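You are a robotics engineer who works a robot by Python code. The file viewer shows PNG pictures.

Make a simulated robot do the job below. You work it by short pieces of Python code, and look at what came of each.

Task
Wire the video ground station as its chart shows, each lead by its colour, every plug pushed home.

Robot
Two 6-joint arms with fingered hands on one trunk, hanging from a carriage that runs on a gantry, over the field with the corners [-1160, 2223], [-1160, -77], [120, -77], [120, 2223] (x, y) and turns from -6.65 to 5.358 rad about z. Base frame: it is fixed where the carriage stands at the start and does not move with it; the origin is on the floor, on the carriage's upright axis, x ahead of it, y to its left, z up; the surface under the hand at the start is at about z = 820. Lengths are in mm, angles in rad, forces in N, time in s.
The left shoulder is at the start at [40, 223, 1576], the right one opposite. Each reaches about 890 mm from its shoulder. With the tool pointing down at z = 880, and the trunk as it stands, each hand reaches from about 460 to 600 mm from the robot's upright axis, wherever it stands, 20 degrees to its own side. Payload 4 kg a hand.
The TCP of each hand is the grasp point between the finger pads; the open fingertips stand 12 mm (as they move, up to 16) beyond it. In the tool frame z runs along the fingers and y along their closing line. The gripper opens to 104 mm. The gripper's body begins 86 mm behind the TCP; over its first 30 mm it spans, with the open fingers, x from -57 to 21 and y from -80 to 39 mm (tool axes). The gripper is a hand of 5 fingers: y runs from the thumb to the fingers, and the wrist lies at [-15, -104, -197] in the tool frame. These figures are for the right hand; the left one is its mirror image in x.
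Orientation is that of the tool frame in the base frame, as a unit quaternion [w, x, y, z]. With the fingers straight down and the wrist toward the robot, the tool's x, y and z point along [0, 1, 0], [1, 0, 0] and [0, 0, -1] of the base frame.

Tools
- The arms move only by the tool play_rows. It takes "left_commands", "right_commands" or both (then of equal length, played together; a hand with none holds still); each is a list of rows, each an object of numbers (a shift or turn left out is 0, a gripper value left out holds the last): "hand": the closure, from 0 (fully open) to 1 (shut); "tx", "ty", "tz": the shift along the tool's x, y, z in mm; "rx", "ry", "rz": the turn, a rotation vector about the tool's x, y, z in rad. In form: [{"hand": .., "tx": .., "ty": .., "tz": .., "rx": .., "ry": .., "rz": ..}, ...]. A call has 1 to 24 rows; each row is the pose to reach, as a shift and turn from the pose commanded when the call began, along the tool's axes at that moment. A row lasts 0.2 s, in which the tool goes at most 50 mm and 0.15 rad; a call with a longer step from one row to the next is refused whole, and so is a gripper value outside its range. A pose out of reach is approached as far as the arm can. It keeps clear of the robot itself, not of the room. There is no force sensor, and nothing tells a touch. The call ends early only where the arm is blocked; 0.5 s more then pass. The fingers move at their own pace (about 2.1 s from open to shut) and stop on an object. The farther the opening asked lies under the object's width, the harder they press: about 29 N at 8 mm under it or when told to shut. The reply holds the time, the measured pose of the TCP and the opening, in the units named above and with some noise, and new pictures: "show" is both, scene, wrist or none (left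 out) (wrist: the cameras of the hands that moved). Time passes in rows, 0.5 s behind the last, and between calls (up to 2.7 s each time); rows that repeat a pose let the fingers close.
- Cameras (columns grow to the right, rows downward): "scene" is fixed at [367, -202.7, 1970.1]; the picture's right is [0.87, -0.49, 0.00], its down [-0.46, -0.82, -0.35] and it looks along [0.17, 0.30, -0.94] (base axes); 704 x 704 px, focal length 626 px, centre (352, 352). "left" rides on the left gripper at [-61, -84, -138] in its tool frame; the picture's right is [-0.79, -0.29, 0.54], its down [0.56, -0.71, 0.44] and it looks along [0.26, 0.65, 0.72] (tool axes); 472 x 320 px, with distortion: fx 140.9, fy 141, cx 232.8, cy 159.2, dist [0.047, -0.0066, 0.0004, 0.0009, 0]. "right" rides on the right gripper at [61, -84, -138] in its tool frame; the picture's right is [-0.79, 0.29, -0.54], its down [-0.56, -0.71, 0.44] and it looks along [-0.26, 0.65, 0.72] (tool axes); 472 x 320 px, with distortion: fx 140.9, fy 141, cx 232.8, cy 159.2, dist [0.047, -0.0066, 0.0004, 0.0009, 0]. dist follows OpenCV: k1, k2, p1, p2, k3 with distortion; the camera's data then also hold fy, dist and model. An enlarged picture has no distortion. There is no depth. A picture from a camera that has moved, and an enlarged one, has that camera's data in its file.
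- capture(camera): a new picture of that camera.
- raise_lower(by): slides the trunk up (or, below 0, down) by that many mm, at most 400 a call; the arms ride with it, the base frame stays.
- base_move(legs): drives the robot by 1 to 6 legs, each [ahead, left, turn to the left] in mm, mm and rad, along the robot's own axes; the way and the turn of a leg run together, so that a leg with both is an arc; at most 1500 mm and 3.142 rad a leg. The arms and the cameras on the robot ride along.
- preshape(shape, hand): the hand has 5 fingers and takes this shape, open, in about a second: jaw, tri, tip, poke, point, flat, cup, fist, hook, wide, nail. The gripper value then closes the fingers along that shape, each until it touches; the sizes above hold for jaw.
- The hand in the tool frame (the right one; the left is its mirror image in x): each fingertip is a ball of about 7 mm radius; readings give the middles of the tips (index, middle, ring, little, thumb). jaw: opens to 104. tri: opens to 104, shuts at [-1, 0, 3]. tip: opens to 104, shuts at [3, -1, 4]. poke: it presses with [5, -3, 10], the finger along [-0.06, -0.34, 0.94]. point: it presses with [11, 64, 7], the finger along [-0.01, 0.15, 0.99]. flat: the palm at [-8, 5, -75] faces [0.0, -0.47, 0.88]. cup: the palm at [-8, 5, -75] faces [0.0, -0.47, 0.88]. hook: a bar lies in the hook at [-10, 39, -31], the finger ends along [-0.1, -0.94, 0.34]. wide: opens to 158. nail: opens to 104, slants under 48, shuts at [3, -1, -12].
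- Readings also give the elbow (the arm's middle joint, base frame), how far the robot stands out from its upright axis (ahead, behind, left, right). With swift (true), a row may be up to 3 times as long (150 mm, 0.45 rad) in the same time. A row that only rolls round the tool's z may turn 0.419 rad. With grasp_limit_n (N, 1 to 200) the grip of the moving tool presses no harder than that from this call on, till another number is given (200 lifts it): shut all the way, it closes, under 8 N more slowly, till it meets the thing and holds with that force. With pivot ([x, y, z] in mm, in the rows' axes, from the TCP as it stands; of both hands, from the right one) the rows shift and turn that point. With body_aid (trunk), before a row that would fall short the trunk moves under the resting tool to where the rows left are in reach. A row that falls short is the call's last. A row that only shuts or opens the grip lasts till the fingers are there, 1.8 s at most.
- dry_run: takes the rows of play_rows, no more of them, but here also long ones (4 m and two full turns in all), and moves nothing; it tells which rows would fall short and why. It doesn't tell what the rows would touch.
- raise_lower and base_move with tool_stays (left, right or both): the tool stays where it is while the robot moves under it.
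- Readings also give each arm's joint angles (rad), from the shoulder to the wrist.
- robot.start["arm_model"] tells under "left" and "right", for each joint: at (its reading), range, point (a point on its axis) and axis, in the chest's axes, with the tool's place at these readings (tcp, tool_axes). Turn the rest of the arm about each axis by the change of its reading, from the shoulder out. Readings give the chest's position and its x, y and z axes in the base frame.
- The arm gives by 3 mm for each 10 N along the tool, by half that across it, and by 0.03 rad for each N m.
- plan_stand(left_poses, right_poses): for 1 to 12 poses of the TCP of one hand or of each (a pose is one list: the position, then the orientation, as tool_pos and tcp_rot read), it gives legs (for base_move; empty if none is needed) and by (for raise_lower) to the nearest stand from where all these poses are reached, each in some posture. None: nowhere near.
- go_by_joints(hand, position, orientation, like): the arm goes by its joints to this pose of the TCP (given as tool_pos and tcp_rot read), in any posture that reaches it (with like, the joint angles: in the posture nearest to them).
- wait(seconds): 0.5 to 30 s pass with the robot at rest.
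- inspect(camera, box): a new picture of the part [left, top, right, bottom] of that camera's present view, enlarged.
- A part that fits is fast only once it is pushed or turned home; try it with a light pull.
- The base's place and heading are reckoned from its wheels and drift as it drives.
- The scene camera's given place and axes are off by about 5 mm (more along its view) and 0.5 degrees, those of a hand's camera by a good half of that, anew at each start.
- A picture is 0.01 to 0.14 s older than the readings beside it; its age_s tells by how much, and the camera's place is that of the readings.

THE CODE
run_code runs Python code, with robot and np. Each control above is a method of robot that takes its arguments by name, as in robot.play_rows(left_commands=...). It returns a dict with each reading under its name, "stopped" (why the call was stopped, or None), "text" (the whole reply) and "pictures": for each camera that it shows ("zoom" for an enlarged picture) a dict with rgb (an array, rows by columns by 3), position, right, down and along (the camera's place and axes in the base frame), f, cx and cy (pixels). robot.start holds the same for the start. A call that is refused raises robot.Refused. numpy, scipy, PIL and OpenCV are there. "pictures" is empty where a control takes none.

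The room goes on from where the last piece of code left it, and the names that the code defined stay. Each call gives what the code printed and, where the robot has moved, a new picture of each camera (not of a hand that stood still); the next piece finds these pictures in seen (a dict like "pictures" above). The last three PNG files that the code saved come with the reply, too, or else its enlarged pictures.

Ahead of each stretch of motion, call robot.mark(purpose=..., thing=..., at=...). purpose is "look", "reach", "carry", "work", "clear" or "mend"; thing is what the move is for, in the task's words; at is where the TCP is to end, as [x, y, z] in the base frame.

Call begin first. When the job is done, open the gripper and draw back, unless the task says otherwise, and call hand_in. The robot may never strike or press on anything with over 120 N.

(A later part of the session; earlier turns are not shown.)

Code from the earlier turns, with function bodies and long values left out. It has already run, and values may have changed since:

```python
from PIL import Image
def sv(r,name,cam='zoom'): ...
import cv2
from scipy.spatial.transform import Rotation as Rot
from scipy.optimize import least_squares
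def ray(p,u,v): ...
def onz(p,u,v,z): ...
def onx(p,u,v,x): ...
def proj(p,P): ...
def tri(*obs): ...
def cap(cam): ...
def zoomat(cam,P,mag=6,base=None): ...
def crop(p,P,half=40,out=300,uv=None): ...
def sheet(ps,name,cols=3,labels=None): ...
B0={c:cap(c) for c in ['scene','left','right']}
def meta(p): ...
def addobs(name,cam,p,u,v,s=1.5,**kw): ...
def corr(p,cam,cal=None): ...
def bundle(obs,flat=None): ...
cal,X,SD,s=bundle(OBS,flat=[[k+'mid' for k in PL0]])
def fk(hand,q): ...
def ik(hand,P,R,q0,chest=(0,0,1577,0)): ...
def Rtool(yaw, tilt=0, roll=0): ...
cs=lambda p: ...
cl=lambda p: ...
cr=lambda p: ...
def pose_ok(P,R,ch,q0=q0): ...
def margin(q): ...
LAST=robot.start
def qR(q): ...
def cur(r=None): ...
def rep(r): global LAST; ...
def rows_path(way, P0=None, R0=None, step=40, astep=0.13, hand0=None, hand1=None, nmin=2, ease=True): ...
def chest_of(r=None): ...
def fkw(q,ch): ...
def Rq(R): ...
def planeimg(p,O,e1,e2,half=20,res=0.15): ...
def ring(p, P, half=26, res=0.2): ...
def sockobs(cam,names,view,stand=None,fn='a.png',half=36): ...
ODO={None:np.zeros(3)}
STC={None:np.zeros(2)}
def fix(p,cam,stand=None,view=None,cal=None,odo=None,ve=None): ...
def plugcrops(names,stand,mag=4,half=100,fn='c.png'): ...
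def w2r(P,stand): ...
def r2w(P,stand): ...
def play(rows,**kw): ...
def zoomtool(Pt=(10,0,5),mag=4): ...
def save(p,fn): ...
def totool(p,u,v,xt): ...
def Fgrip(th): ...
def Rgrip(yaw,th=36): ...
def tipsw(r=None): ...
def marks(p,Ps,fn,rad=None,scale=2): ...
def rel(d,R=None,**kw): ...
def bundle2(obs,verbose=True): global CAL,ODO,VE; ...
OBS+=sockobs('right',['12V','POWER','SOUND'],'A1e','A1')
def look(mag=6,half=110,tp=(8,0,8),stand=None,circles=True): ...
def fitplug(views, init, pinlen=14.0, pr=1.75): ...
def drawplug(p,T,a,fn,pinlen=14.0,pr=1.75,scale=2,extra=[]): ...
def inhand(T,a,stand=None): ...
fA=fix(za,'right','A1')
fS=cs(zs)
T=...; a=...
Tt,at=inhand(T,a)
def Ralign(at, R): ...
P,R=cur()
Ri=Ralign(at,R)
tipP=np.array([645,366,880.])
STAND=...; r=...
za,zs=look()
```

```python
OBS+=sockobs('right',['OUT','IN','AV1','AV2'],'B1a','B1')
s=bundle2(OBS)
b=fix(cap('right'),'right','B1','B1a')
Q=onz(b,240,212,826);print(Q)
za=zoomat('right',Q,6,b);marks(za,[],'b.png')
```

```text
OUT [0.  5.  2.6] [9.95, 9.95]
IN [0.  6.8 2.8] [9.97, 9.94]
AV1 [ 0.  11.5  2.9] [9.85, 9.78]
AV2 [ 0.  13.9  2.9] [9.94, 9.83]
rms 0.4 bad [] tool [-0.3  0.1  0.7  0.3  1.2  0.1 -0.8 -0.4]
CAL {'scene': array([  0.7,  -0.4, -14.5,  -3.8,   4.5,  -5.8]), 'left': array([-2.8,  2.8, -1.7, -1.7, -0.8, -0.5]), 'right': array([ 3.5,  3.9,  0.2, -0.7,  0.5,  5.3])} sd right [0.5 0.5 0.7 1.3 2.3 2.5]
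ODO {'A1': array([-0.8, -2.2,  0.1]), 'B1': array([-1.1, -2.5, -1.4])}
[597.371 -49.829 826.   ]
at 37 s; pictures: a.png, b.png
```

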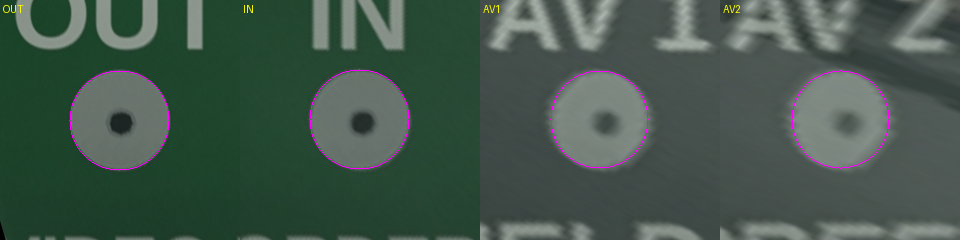

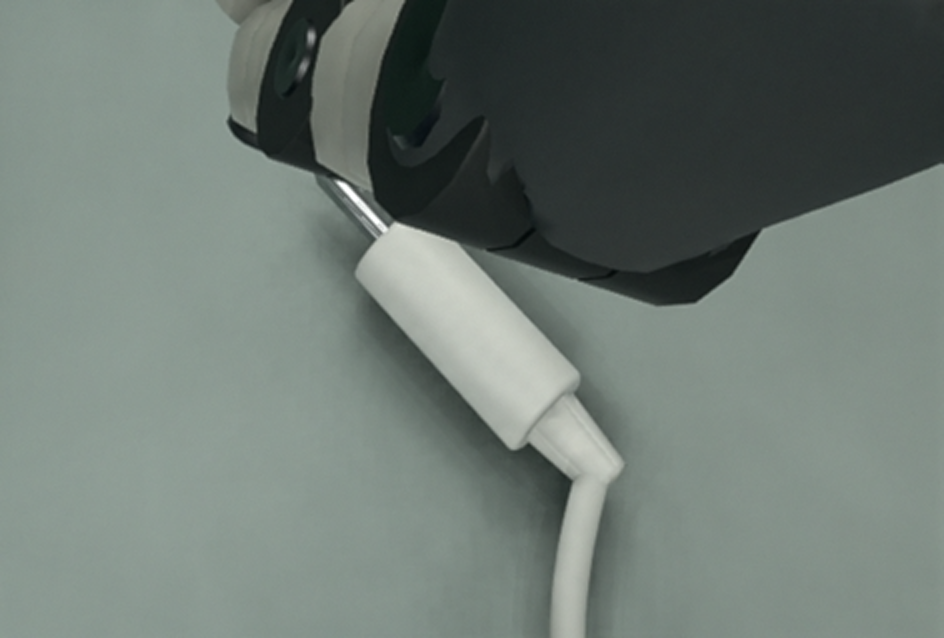

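```python
def flatplug(p,front,rear,sc=2,z=826):
    f=onz(p,(front[0]+.5)/sc-.5,(front[1]+.5)/sc-.5,z);r_=onz(p,(rear[0]+.5)/sc-.5,(rear[1]+.5)/sc-.5,z)
    d=f-r_;L=np.linalg.norm(d);yaw=np.degrees(np.arctan2(d[1],d[0]));print('mid',((f+r_)/2).round(1),'yaw',round(yaw,1),'len',round(L,1))
    return (f+r_)/2,yaw
fA=fix(za,'right','B1','B1a')
M,yaw=flatplug(fA,(380,248),(545,412))
ax=np.array([np.cos(np.radians(yaw)),np.sin(np.radians(yaw)),0])
drawplug(fA,M+26.25*ax,ax,'b.png')
NP=np.array([3.75,-1.6,-12.5])
def Fnail(th,yo=9):
    n=np.array([np.sin(np.radians(yo)),np.cos(np.radians(yo)),0.025]);n/=np.linalg.norm(n)
    e1=np.array([1.,0,0]);e1-=n*(e1@n);e1/=np.linalg.norm(e1);e2=np.cross(e1,n)
    a=np.cos(np.radians(th))*e1+np.sin(np.radians(th))*e2
    return np.c_[a,-n,np.cross(a,-n)]
def Rnail(yaw,th=28,yo=9): return Rot.from_euler('z',yaw,degrees=True).as_matrix()@Fnail(th,yo).T
Rg=Rnail(yaw);G=w2r(M-3.5*ax,'B1')
q,e,_=ik('right',G-Rg@NP,Rg,LAST['right_joint angles'],chest_of());print(q,e)
rows=rows_path([(G+[0,0,30]-Rg@NP,Rg)],step=10,astep=0.11,hand1=1-22/104)
print(len(rows),robot.dry_run(right_commands=rows)['text'])
```

```text
mid [598.9 -49.2 826. ] yaw -43.0 len 27.8
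[ 0.37  -0.026  0.     0.902 -0.716 -1.568  2.776] 2.402343499188453e-13
8 every row is in reach
right fingertips at the last pose, as now bent (base frame): [[601.0, -54.0, 842.0], [581.0, -20.0, 883.0], [572.0, -4.0, 883.0], [563.0, 11.0, 881.0], [604.0, -43.0, 840.0]]
at 37 s; pictures: scene, b.png
```

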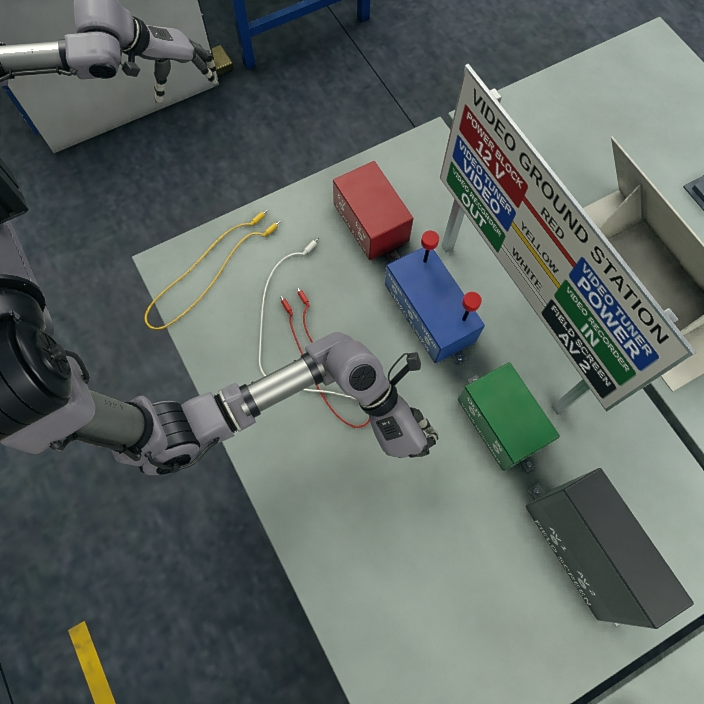

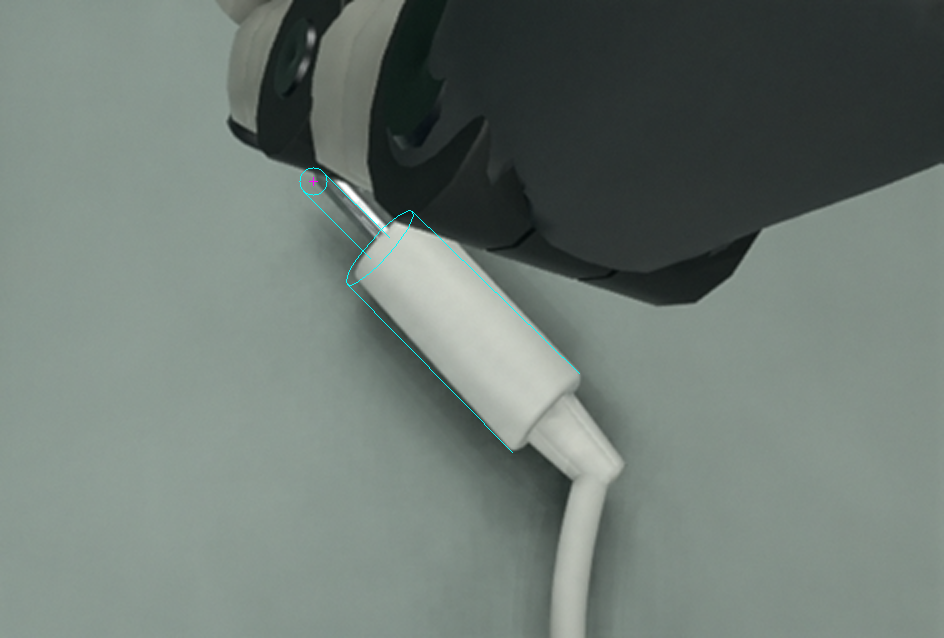

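```python
M,yaw=flatplug(fA,(389,244),(546,412))
ax=np.array([np.cos(np.radians(yaw)),np.sin(np.radians(yaw)),0])
Rg=Rnail(yaw);G=w2r(M-3.5*ax,'B1')
robot.mark(purpose='mend',thing='white lead, first plug',at=[float(v) for v in G-Rg@NP])
r=rep(robot.preshape(shape='nail',hand='right'))
rows=rows_path([(G+[0,0,30]-Rg@NP,Rg)],step=10,astep=0.11,hand1=1-22/104)
r=play(rows,grasp_limit_n=200)
print(tipsw()[[0,4]])
za,zs=look(4,150,(8,0,0))
drawplug(fix(za,'right',STAND),M+26.25*ax,ax,'a.png');drawplug(cs(zs),M+26.25*ax,ax,'b.png')
```

```text
mid [598.3 -49.5 826. ] yaw -45.3 len 27.5
t 37.6 stopped None P [616.1 -57.9 886.6] open 98.1 base [116.7, 352.3, 0.001] chest [117.3, 350.9, 1377.9]
  axes x [ 0.816 -0.248  0.522] y [-0.255 -0.965 -0.059] q [0.094, 0.047, 0.0, 1.485, -0.689, -1.311, 2.129]
  tips [[9.8, 50.6, 4.7], [-10.8, -4.0, -47.3], [-25.9, -7.0, -56.1], [-41.7, -11.0, -61.6], [-0.4, -54.6, 2.8]]
t 39.7 stopped None P [598.  -46.1 843.7] open 23.6 base [116.7, 352.3, 0.001] chest [117.2, 350.9, 1377.9]
  axes x [ 0.502 -0.731  0.463] y [-0.808 -0.587 -0.052] q [0.367, -0.026, 0.0, 1.009, -0.707, -1.672, 2.74]
  tips [[7.8, 14.8, -13.1], [-10.2, -4.9, -48.0], [-25.9, -7.0, -56.1], [-41.7, -11.0, -61.6], [0.1, -19.6, -14.4]]
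[[585.901 -55.928 858.14 ]
 [609.425 -29.65  857.498]]
at 40 s; pictures: scene, right, a.png, b.png
```

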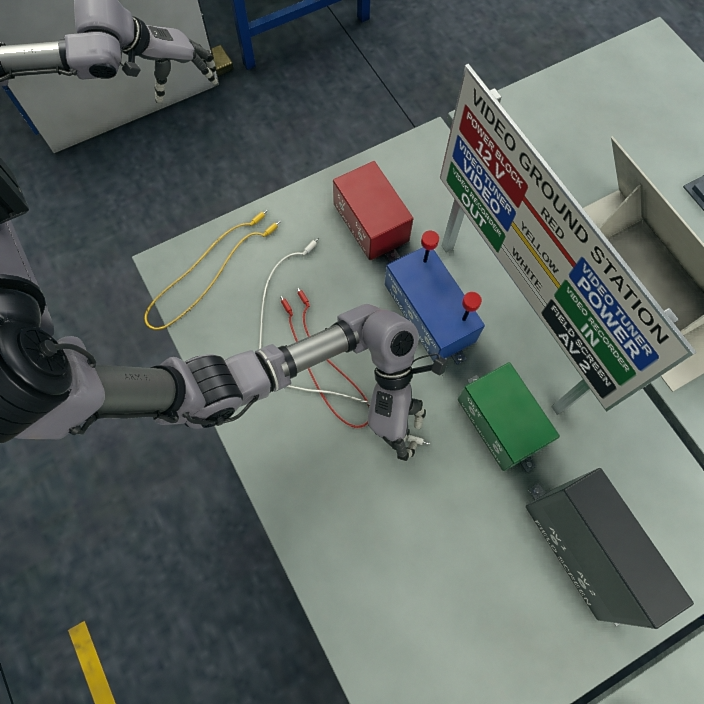

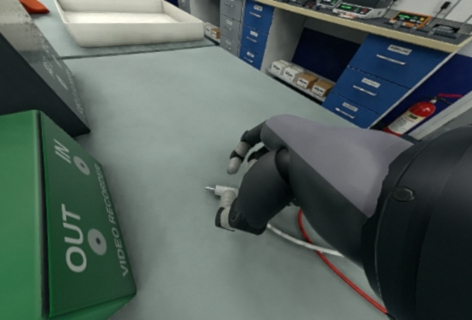

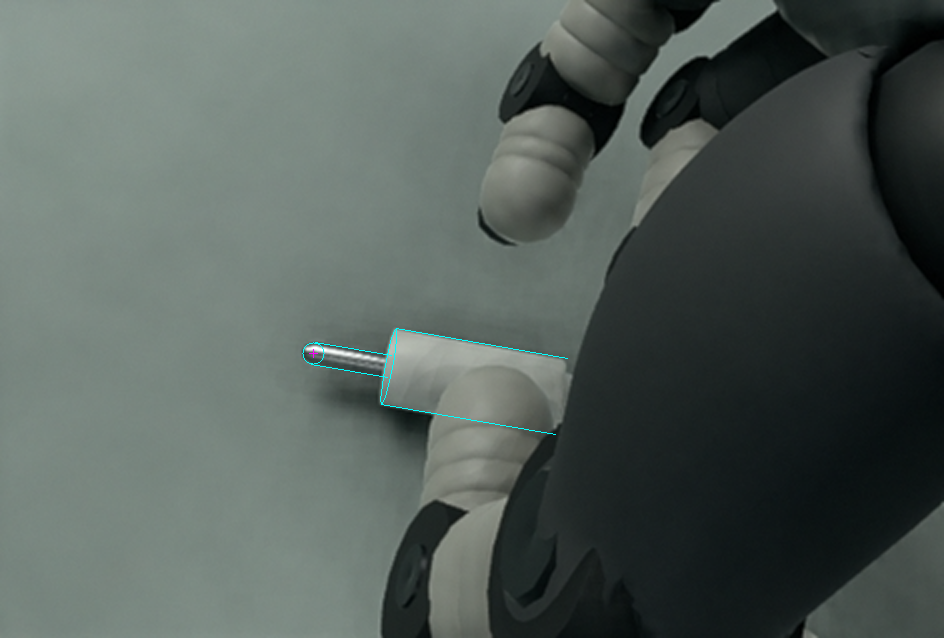

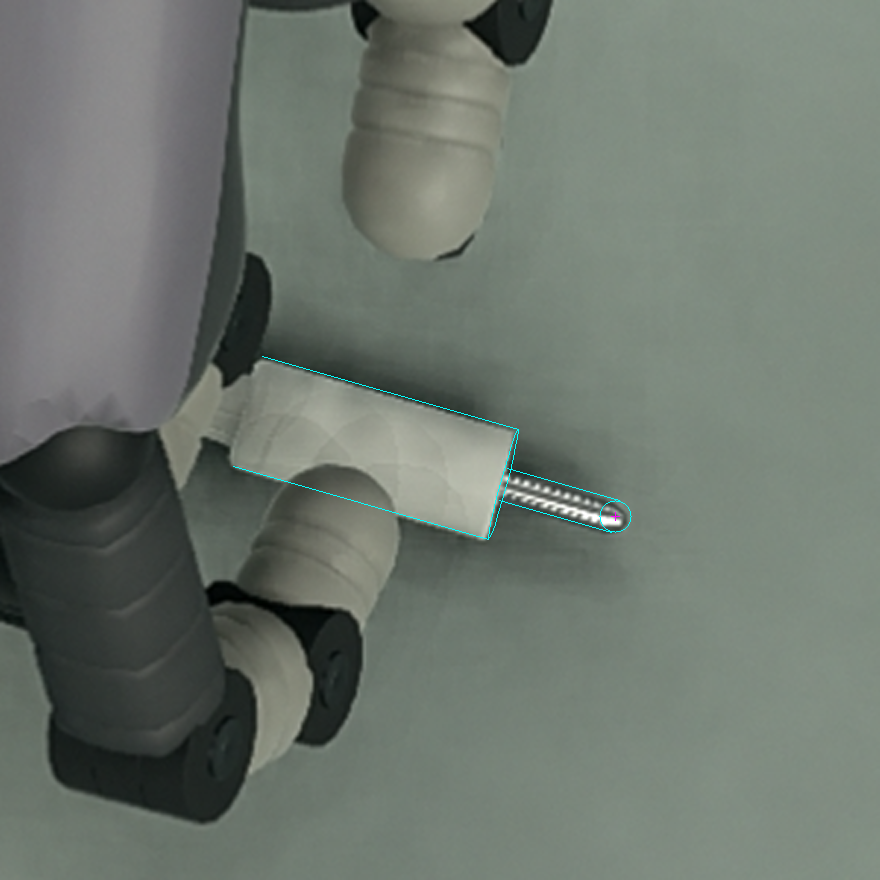

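```python
OBS+=sockobs('right',['OUT','IN'],'B1b','B1')
mid=tipsw()[[0,4]].mean(0);d=G-mid;print(G,mid,d)
fr=[0.25,0.55,0.8,0.93,1.0]
r=play([rel([d[0]*min(1,f*1.6),d[1]*min(1,f*1.6),d[2]*f]) for f in fr])
print(tipsw()[[0,4]])
za,zs=look(5,120,(8,0,-8))
```

```text
OUT [0.  0.1 0.6] [10.1, 10.02]
IN [0.  0.2 0.3] [10.19, 10.04]
[597.491 -43.867 826.   ] [597.663 -42.789 857.819] [ -0.172  -1.078 -31.819]
t 40.9 stopped None P [599.6 -47.6 814.3] open 23.0 base [116.7, 352.3, 0.001] chest [117.6, 350.9, 1378.1]
  axes x [ 0.497 -0.731  0.467] y [-0.808 -0.586 -0.057] q [0.391, -0.024, 0.0, 0.876, -0.702, -1.587, 2.812]
  tips [[7.6, 17.0, -12.4], [-10.1, -3.8, -46.8], [-26.4, -6.8, -55.0], [-42.5, -8.6, -62.2], [1.2, -19.4, -14.2]]
[[585.731 -58.785 827.83 ]
 [611.408 -32.151 828.489]]
at 41 s; pictures: scene, right, a.png, b.png
```

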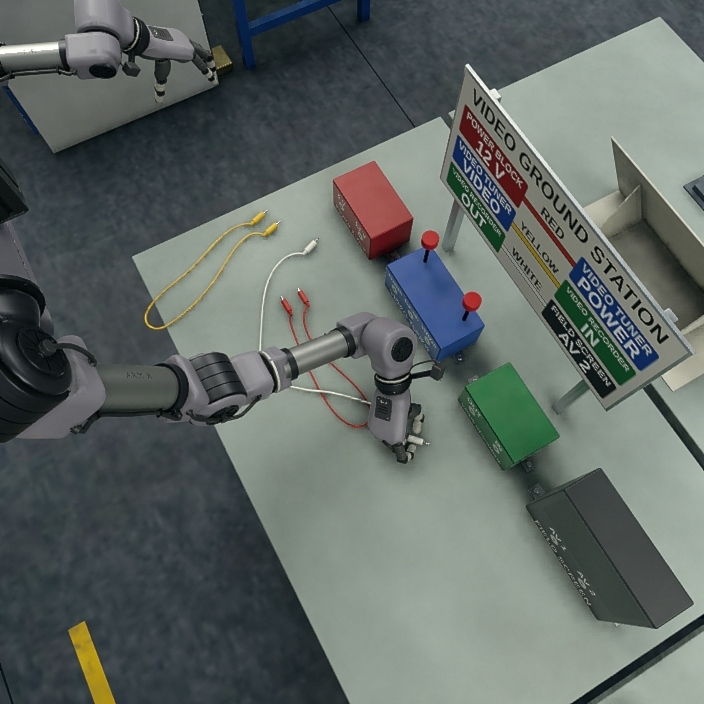

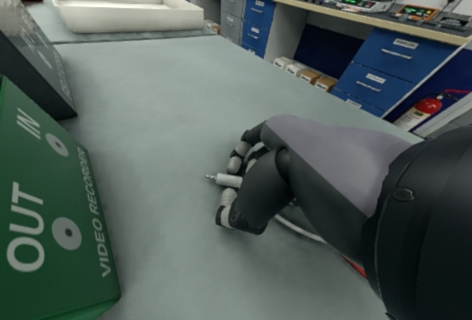

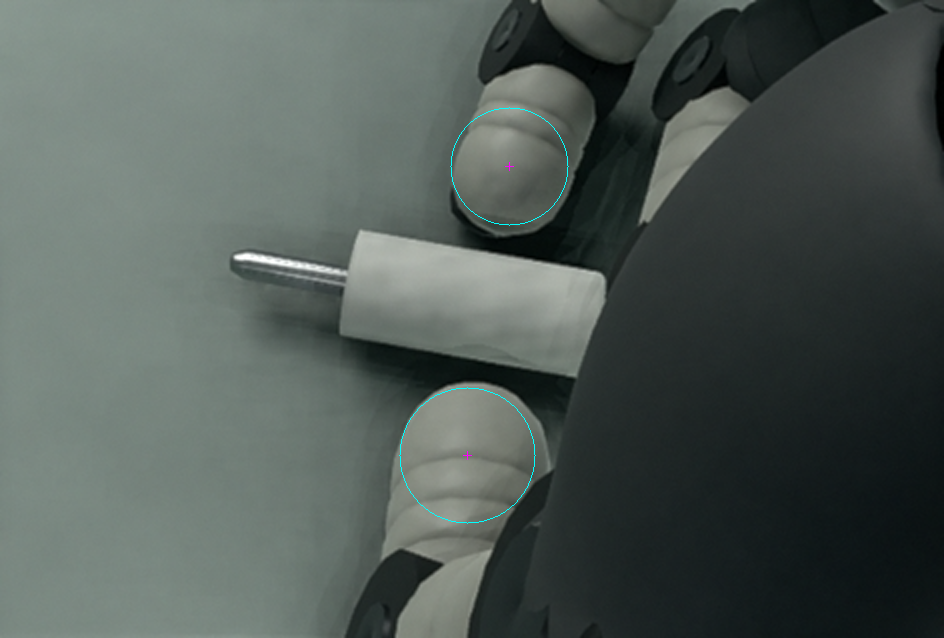

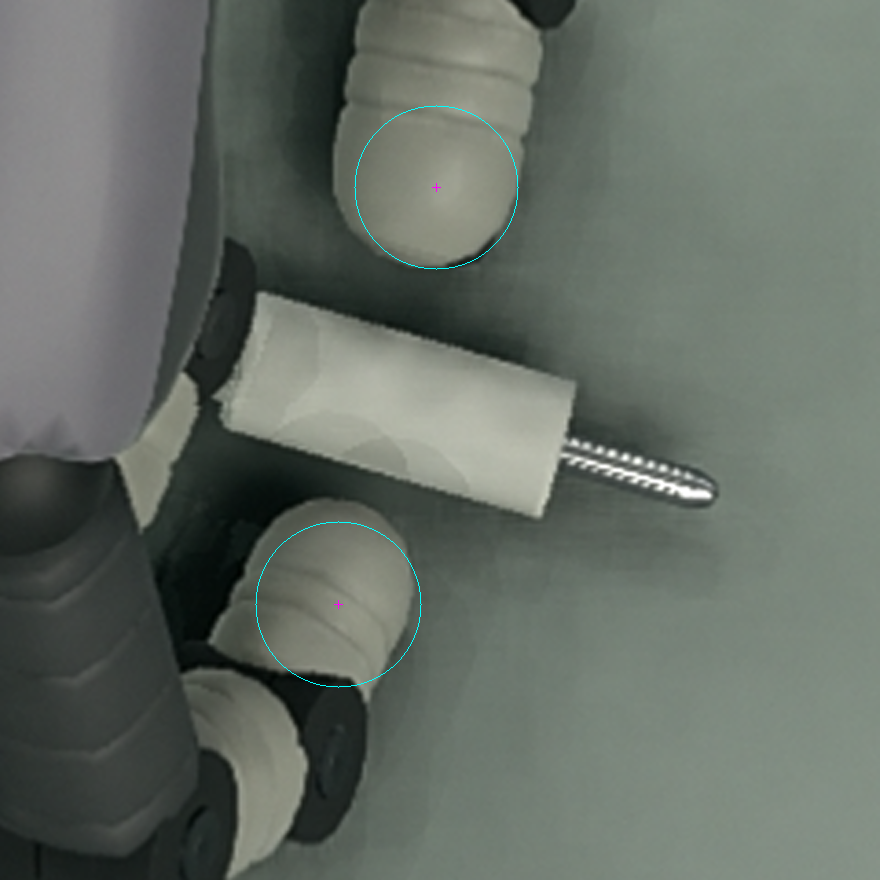

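```python
fA=fix(za,'right',STAND);fS=cs(zs)
T,a=fitplug([(fA,{'tip':[(245,264)],'edge':[(360,231),(598,270),(343,335),(575,376)]},2),(fS,{'tip':[(699,489)],'edge':[(262,292),(574,381),(232,431),(540,518)]},2)],[*(M+26*ax),np.radians(yaw),0])
if abs(a[2])<0.1:
    r=play([rel([0,0,0],hand=1.0)],grasp_limit_n=5)
    robot.mark(purpose='carry',thing='white lead, first plug',at=[599,-47,842])
    r=play([rel([0,0,z]) for z in (6,14,22,30)])
    print(tipsw()[[0,4]])
    za,zs=look(5,120,(8,0,-8))
```

```text
fit rms 0.09 tip [616.3 -68.3 826.4] yaw,pitch [-45.1  -0.1]
t 41.8 stopped None P [600.9 -47.1 814.1] open 13.8 base [116.7, 352.3, 0.001] chest [117.8, 350.8, 1377.9]
  axes x [ 0.497 -0.732  0.466] y [-0.808 -0.586 -0.058] q [0.391, -0.024, 0.0, 0.878, -0.7, -1.585, 2.812]
  tips [[7.2, 10.4, -11.3], [-10.1, -3.8, -46.8], [-26.4, -6.8, -55.0], [-42.5, -8.6, -62.2], [2.0, -15.2, -14.2]]
t 43.1 stopped None P [598.7 -47.5 842.1] open 6.4 base [116.7, 352.3, 0.001] chest [117.2, 350.8, 1377.9]
  axes x [ 0.499 -0.734  0.461] y [-0.809 -0.585 -0.056] q [0.367, -0.026, 0.0, 1.005, -0.705, -1.667, 2.742]
  tips [[7.2, 8.6, -11.2], [-10.1, -3.8, -52.8], [-27.8, -5.8, -60.6], [-42.3, -7.6, -65.9], [0.4, -13.5, -13.5]]
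[[591.853 -53.949 854.858]
 [605.63  -35.238 854.994]]
at 43 s; pictures: scene, right, a.png, b.png
```

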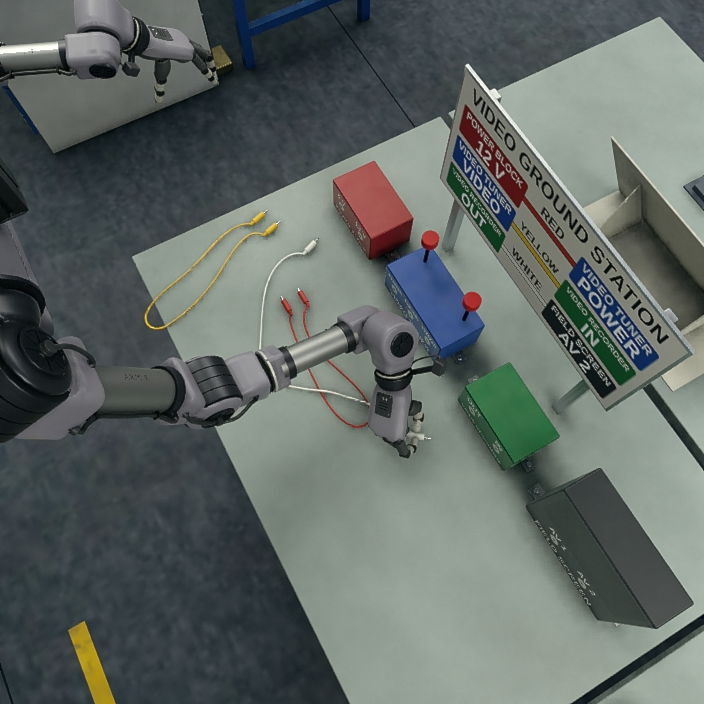

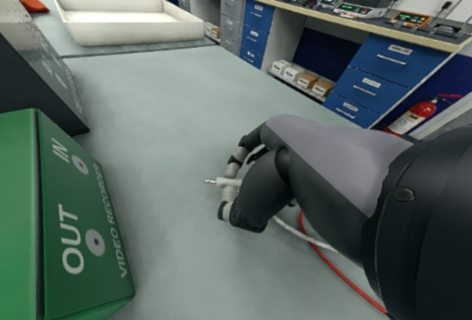

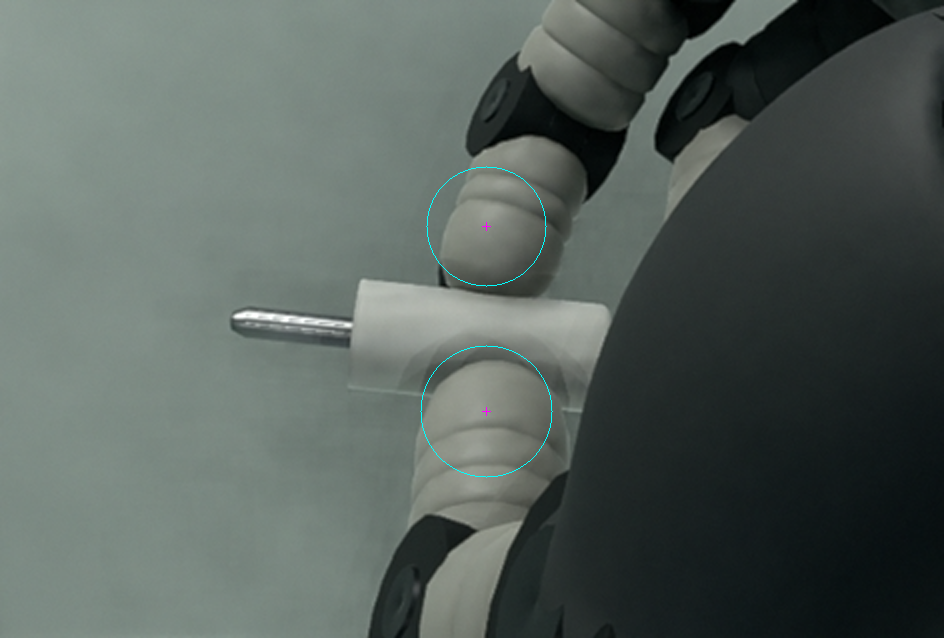

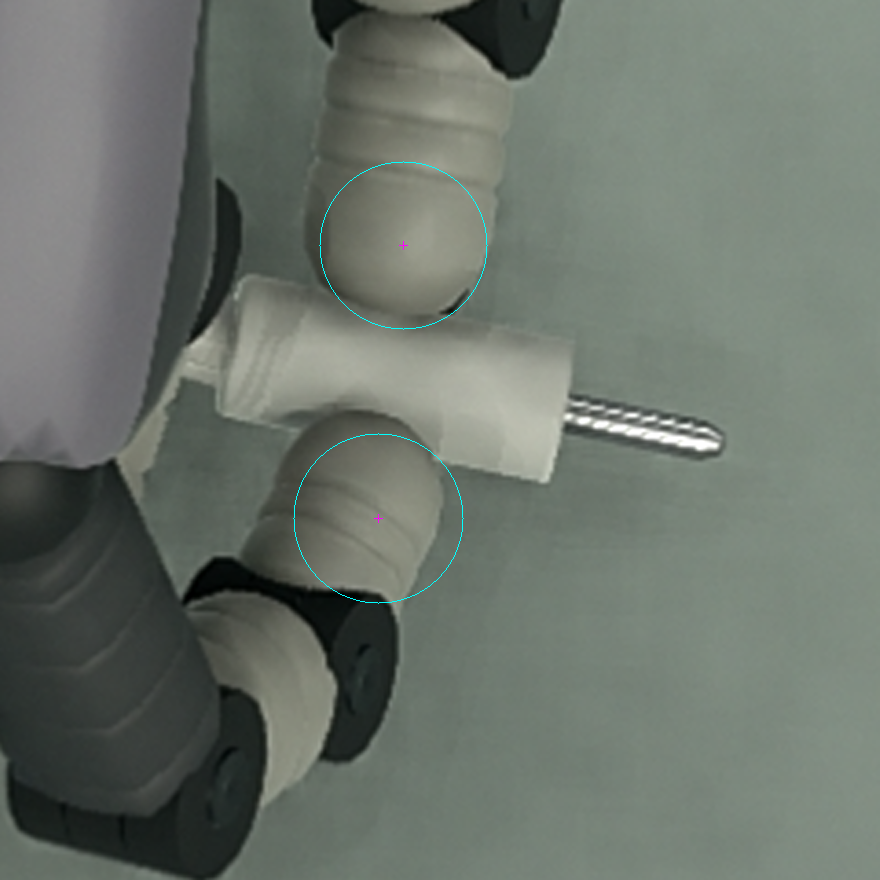

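```python
fA=fix(za,'right',STAND);fS=cs(zs)
T,a=fitplug([(fA,{'tip':[(246,321)],'edge':[(363,280),(430,286),(600,303),(352,387),(575,411)]},2),(fS,{'tip':[(705,440)],'edge':[(252,275),(570,340),(226,414),(548,482)]},2)],[616,-68,854,np.radians(yaw),0])
Tt,at=inhand(T,a)
drawplug(fA,T,a,'a.png');drawplug(fS,T,a,'b.png')
```

```text
fit rms 0.09 tip [618.3 -64.1 850.3] yaw,pitch [-40.9  -0.1]
index behind tip 25.8 offset (world axes) [-8.6 -9.9  4.5]
thumb behind tip 27.6 offset (world axes) [6.6 7.6 4.6]
tool [24.2 -9.8  4. ] [ 0.856 -0.229  0.463]
at 43 s; pictures: a.png, b.png
```

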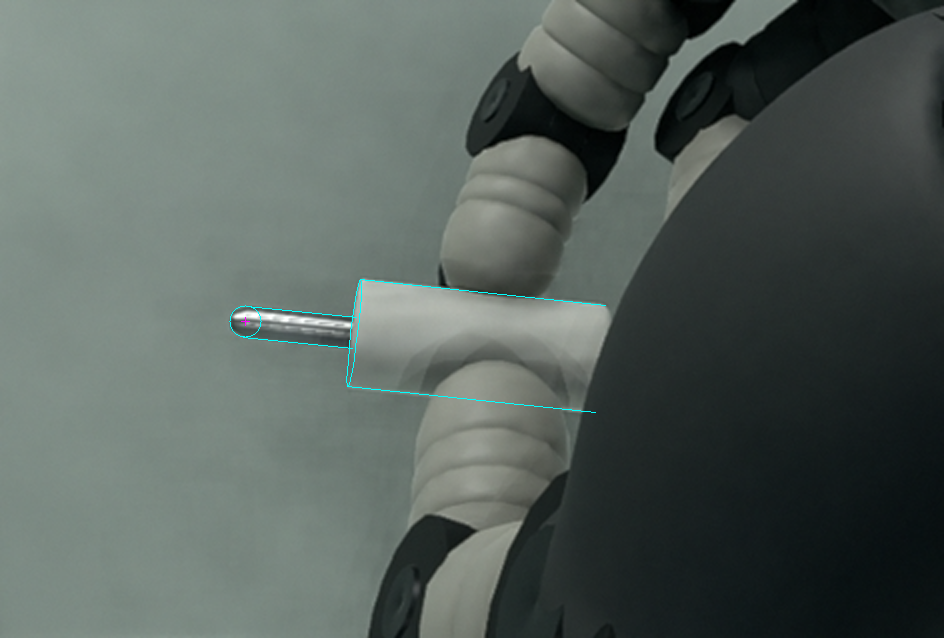

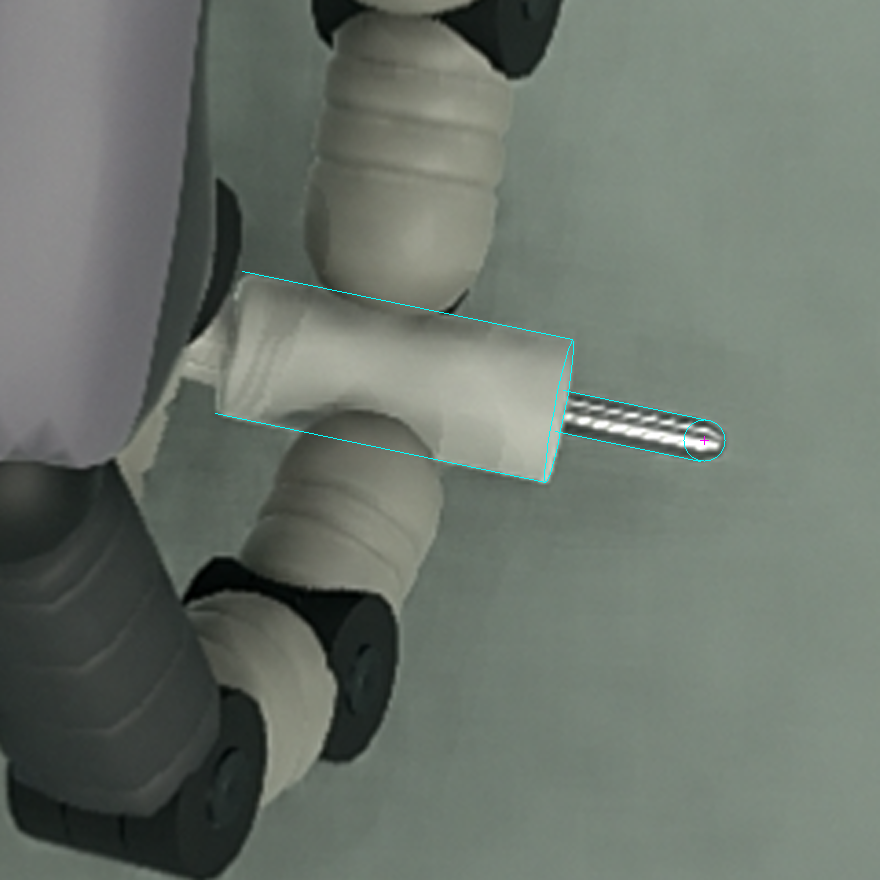

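```python
s=bundle2(OBS)
for k in ['12V','VIDEO','OUT','IN','AV2']:print(k,X[k].round(1))
def sockaxis(stand):
    d=X['12V']-X['AV2'];n=np.array([d[1],-d[0],0]);n/=np.linalg.norm(n)
    return Rot.from_rotvec([0,0,-ODO[stand][2]]).as_matrix()@n
def Ralign(at,R,n):
    a=R@at;v=np.cross(a,n)
    # turn about the vertical first, then pitch, so that the pinch stays level
    Rz=Rot.from_euler('z',np.arctan2(n[1],n[0])-np.arctan2(a[1],a[0])).as_matrix();a=Rz@a;v=np.cross(a,n)
    return Rot.from_rotvec(v).as_matrix()@Rz@R
n=sockaxis(STAND);print(n)
P,R=cur();Ri=Ralign(at,R,n);Sx=w2r(X['OUT'],STAND)
way=[(Sx-40*n-Ri@Tt,Ri),(Sx-11*n-Ri@Tt,Ri)]
robot.mark(purpose='carry',thing='white lead, first plug, to recorder OUT',at=[float(v) for v in way[-1][0]])
r=play(rows_path(way,step=14,astep=0.12))
def look2(name,mag=6,half=110):
    P,R=cur();Tw=r2w(P+R@Tt,STAND);C=Tw-6*r2w(R@at,None)
    b=fix(cap('right'),'right',STAND)
    za=zoomat('right',C,mag,b);zs=zoomat('scene',C,6,cs(B0['scene']));zs=crop(zs,None,half,440,uv=proj(cs(zs),C))
    aw=Rot.from_rotvec([0,0,ODO[STAND][2]]).as_matrix()@R@at
    for p,fn in((fix(za,'right',STAND),'a.png'),(cs(zs),'b.png')):
        marks(p,[],fn);print('expect tip',(proj(p,Tw)*2+.5).round(),'socket',(proj(p,X[name])*2+.5).round())
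    return za,zs
za,zs=look2('OUT')
```

```text
rms 0.4 bad [] tool [-0.3  0.2  0.7  0.2  1.2  0.1 -0.8 -0.5]
CAL {'scene': array([  0.9,  -0.3, -14.4,  -3.8,   4.4,  -5.7]), 'left': array([-2.8,  2.8, -1.6, -1.6, -0.8, -0.4]), 'right': array([ 3.5,  3.9,  0.2, -0.8,  0.3,  5.3])} sd right [0.5 0.5 0.6 1.3 2.3 2.5]
ODO {'A1': array([-0.8, -2.2,  0. ]), 'B1': array([-1.4, -2.5, -1. ])}
12V [710.1 362.3 865. ]
VIDEO [709.4  99.6 865. ]
OUT [709.1 -58.9 865.1]
IN [ 708.8 -139.1  864.9]
AV2 [ 708.2 -400.   864.9]
[ 1.    -0.001  0.   ]
t 45.3 stopped None P [674.5 -59.6 856. ] open 6.4 base [116.7, 352.3, 0.001] chest [117.4, 350.9, 1377.9]
  axes x [ 0.857 -0.226  0.463] y [-0.229 -0.972 -0.051] q [0.3, 0.047, 0.0, 1.136, -0.691, -1.223, 2.142]
  tips [[7.2, 8.6, -11.2], [-10.1, -3.8, -52.8], [-27.8, -5.8, -60.6], [-42.1, -7.6, -66.6], [0.4, -13.5, -13.5]]
expect tip [402. 310.] socket [277. 293.]
expect tip [507. 403.] socket [635. 330.]
at 45 s; pictures: scene, right, a.png, b.png
```

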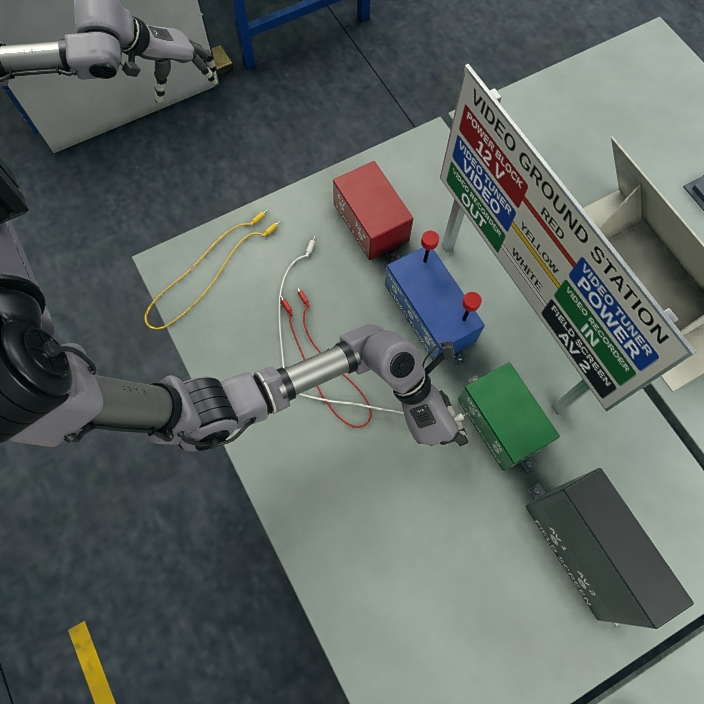

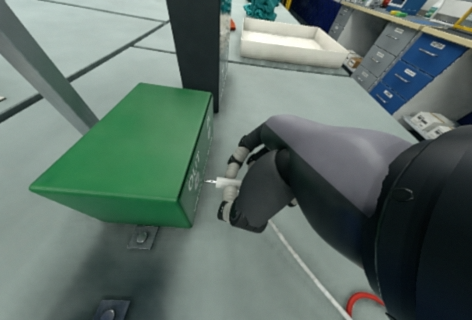

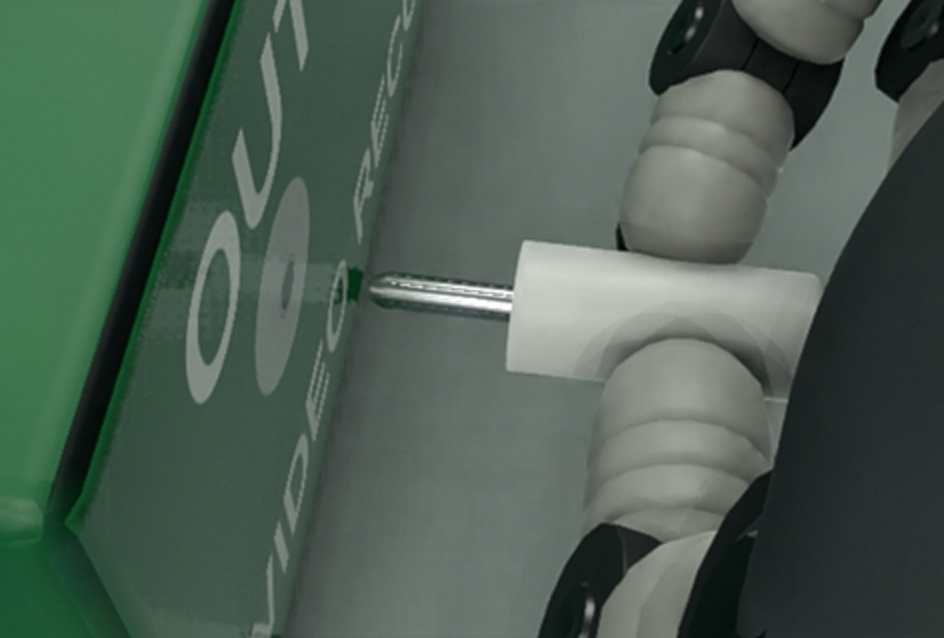

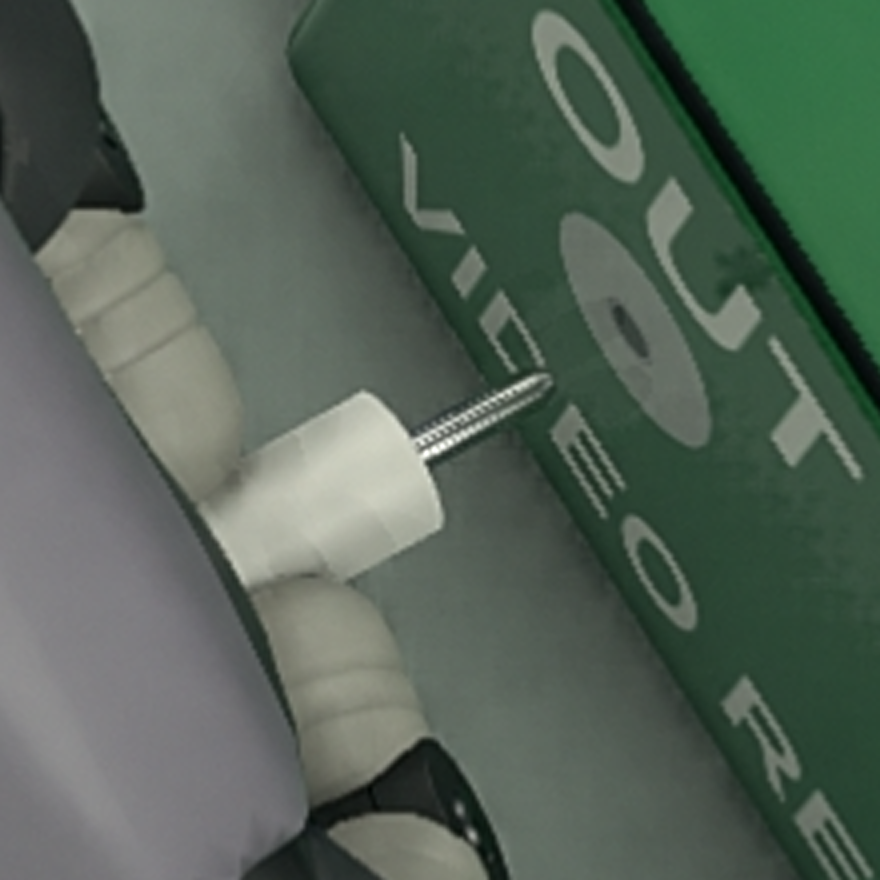

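```python
def pin_to(p,P,uv,sc=2):
    # shift the camera sideways so that P falls on pixel uv
    o,d=ray(p,(uv[0]+.5)/sc-.5,(uv[1]+.5)/sc-.5);e=(P-o)-d*((P-o)@d);q=dict(p);q['position']=o+e;print('view shift',e.round(2));return q
fA=pin_to(fix(za,'right',STAND),X['OUT'],(282,286));fS=pin_to(cs(zs),X['OUT'],(635,330))
T,a=fitplug([(fA,{'tip':[(386,289)],'edge':[(527,241),(620,250),(812,273),(510,370),(600,381),(780,401)]},2),(fS,{'tip':[(533,388)],'edge':[(355,393),(250,447),(440,527),(350,578)]},2)],[698,-59,865,0,0])
print('tip - socket',(T-X['OUT']).round(2))
Tt2,at2=inhand(T,a)
drawplug(fA,T,a,'a.png');drawplug(fS,T,a,'b.png')
```

```text
view shift [ 0.34  0.59 -0.24]
view shift [0.04 0.01 0.01]
fit rms 0.05 tip [699.4 -59.1 866.2] yaw,pitch [-1.  -0.8]
tip - socket [-9.65 -0.19  1.1 ]
index behind tip 27.5 offset (world axes) [ -0.2 -13.4   2.3]
thumb behind tip 29.7 offset (world axes) [0.2 9.7 2.2]
tool [ 26.8 -10.2   3.1] [ 0.854 -0.211  0.475]
at 45 s; pictures: a.png, b.png
```

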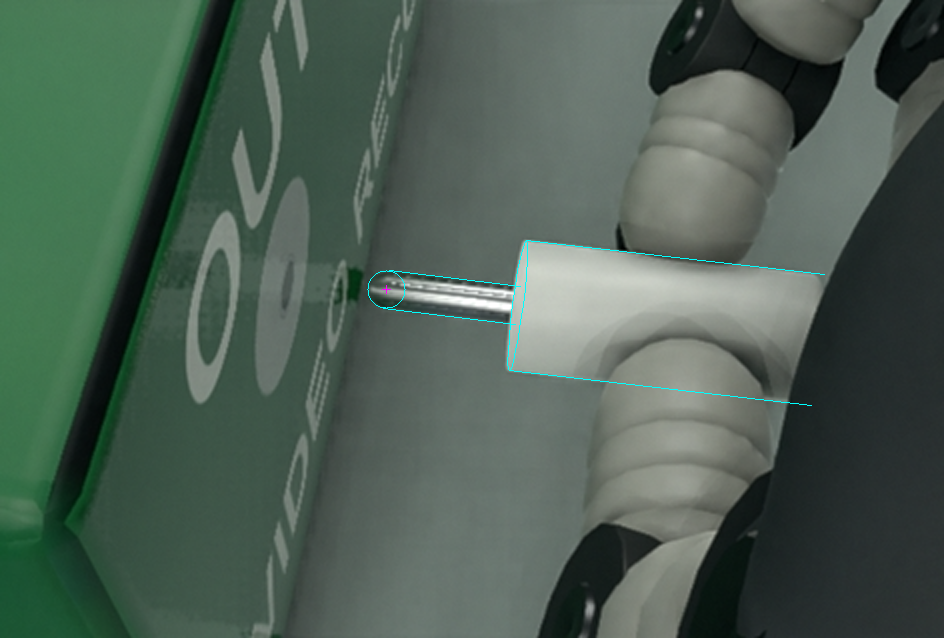

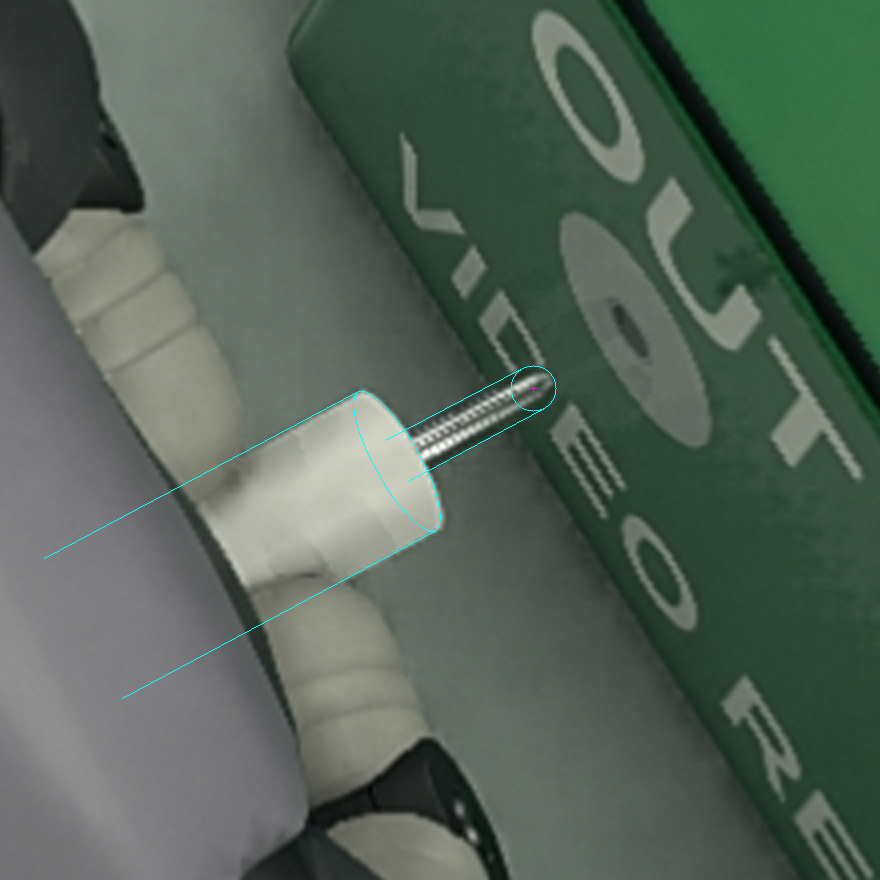

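```python
Tt,at=(Tt+Tt2)/2,at2
robot.mark(purpose='work',thing='white lead, first plug, into recorder OUT',at=[697,-59,855])
Pb=cur()[0]
r=play([rel([x,0.2,-0.7]) for x in (4,8,11,14)])
print(cur()[0]-Pb)
za,zs=look2('OUT')
```

```text
t 46.4 stopped None P [687.9 -60.3 855.4] open 6.5 base [116.6, 352.3, 0.001] chest [116.8, 350.9, 1377.9]
  axes x [ 0.857 -0.226  0.463] y [-0.229 -0.972 -0.051] q [0.346, 0.045, 0.0, 1.066, -0.698, -1.206, 2.157]
  tips [[6.8, 8.3, -11.9], [-10.1, -3.8, -52.8], [-27.8, -5.8, -60.6], [-42.1, -7.6, -66.6], [-0.5, -13.8, -12.8]]
[13.4 -0.7 -0.6]
expect tip [404. 317.] socket [432. 325.]
expect tip [506. 405.] socket [471. 412.]
at 46 s; pictures: scene, right, a.png, b.png
```

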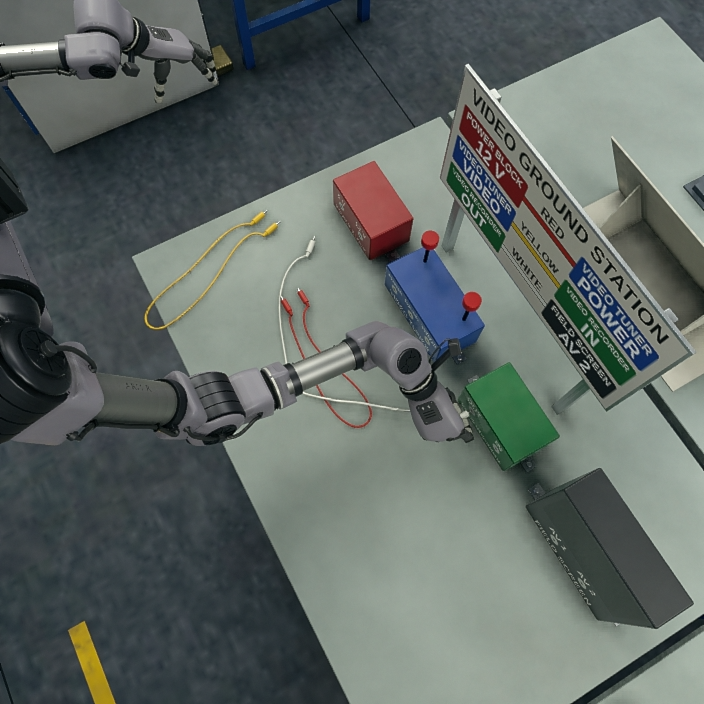

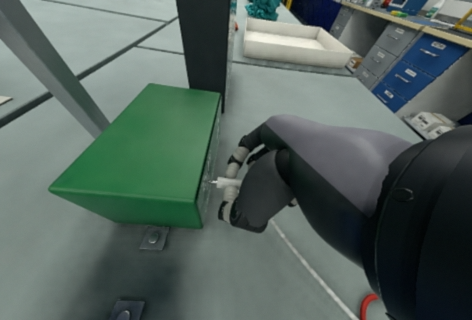

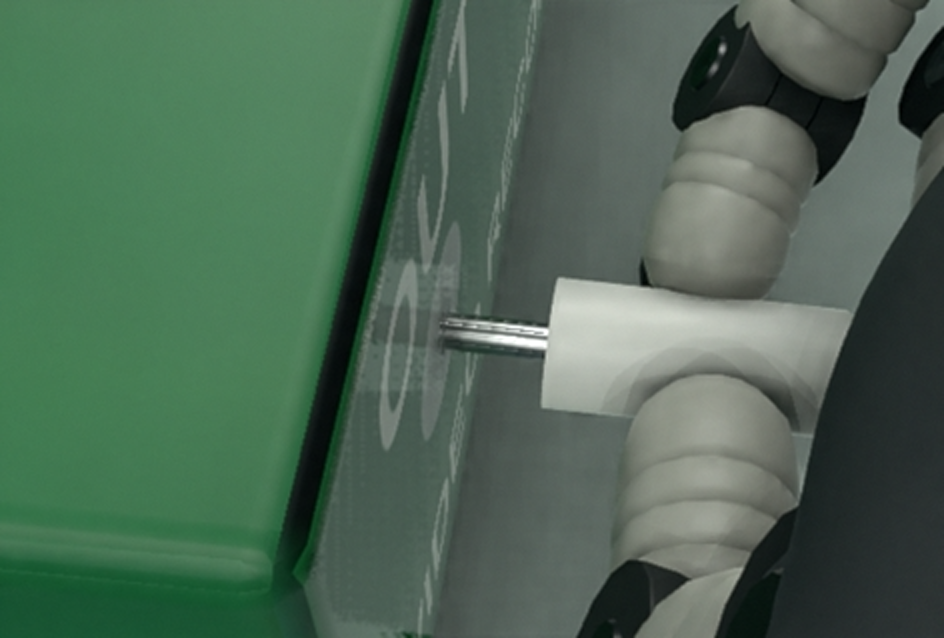

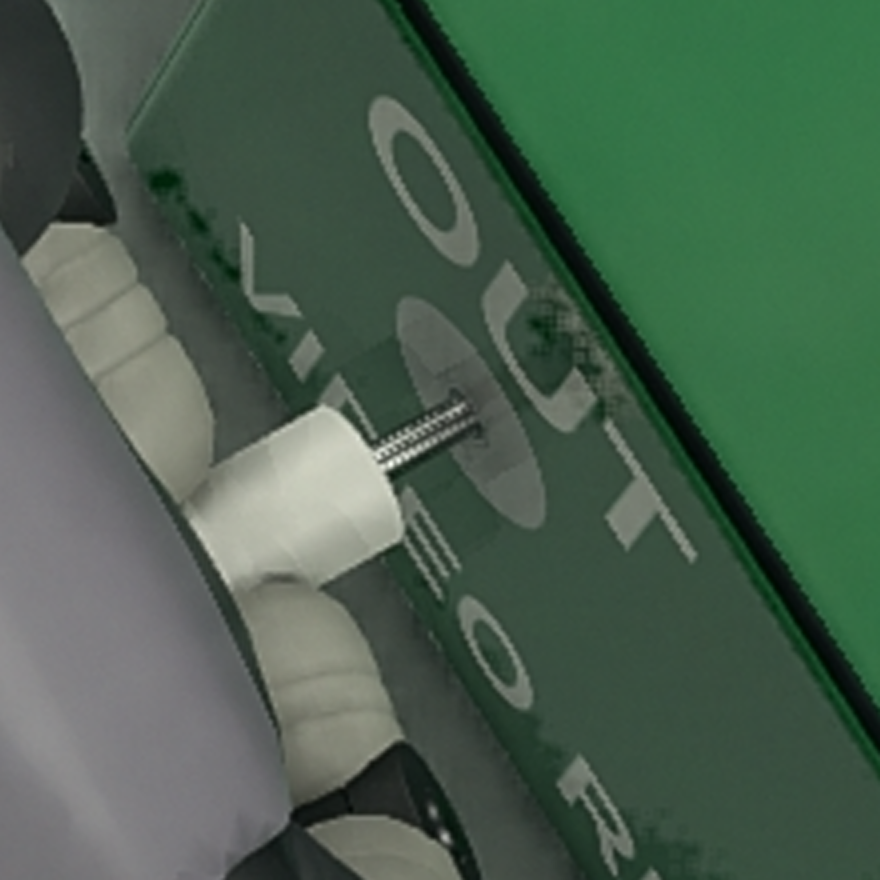

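```python
Pb=cur()[0]
r=play([rel([x,0.3,0]) for x in (4,8,11,13)])
print(cur()[0]-Pb)
za,zs=look2('OUT')
```

```text
t 47.5 stopped None P [700.6 -59.5 855.9] open 5.3 base [116.7, 352.3, 0.001] chest [116.5, 350.1, 1377.3]
  axes x [ 0.856 -0.227  0.464] y [-0.231 -0.972 -0.049] q [0.389, 0.044, 0.0, 1.002, -0.705, -1.189, 2.171]
  tips [[7.0, 7.0, -12.3], [-10.2, -3.0, -55.5], [-27.1, -5.1, -63.8], [-42.2, -8.2, -68.6], [-0.4, -13.3, -12.3]]
[12.7  0.8  0.5]
expect tip [405. 312.] socket [572. 330.]
expect tip [507. 405.] socket [336. 500.]
at 48 s; pictures: scene, right, a.png, b.png
```

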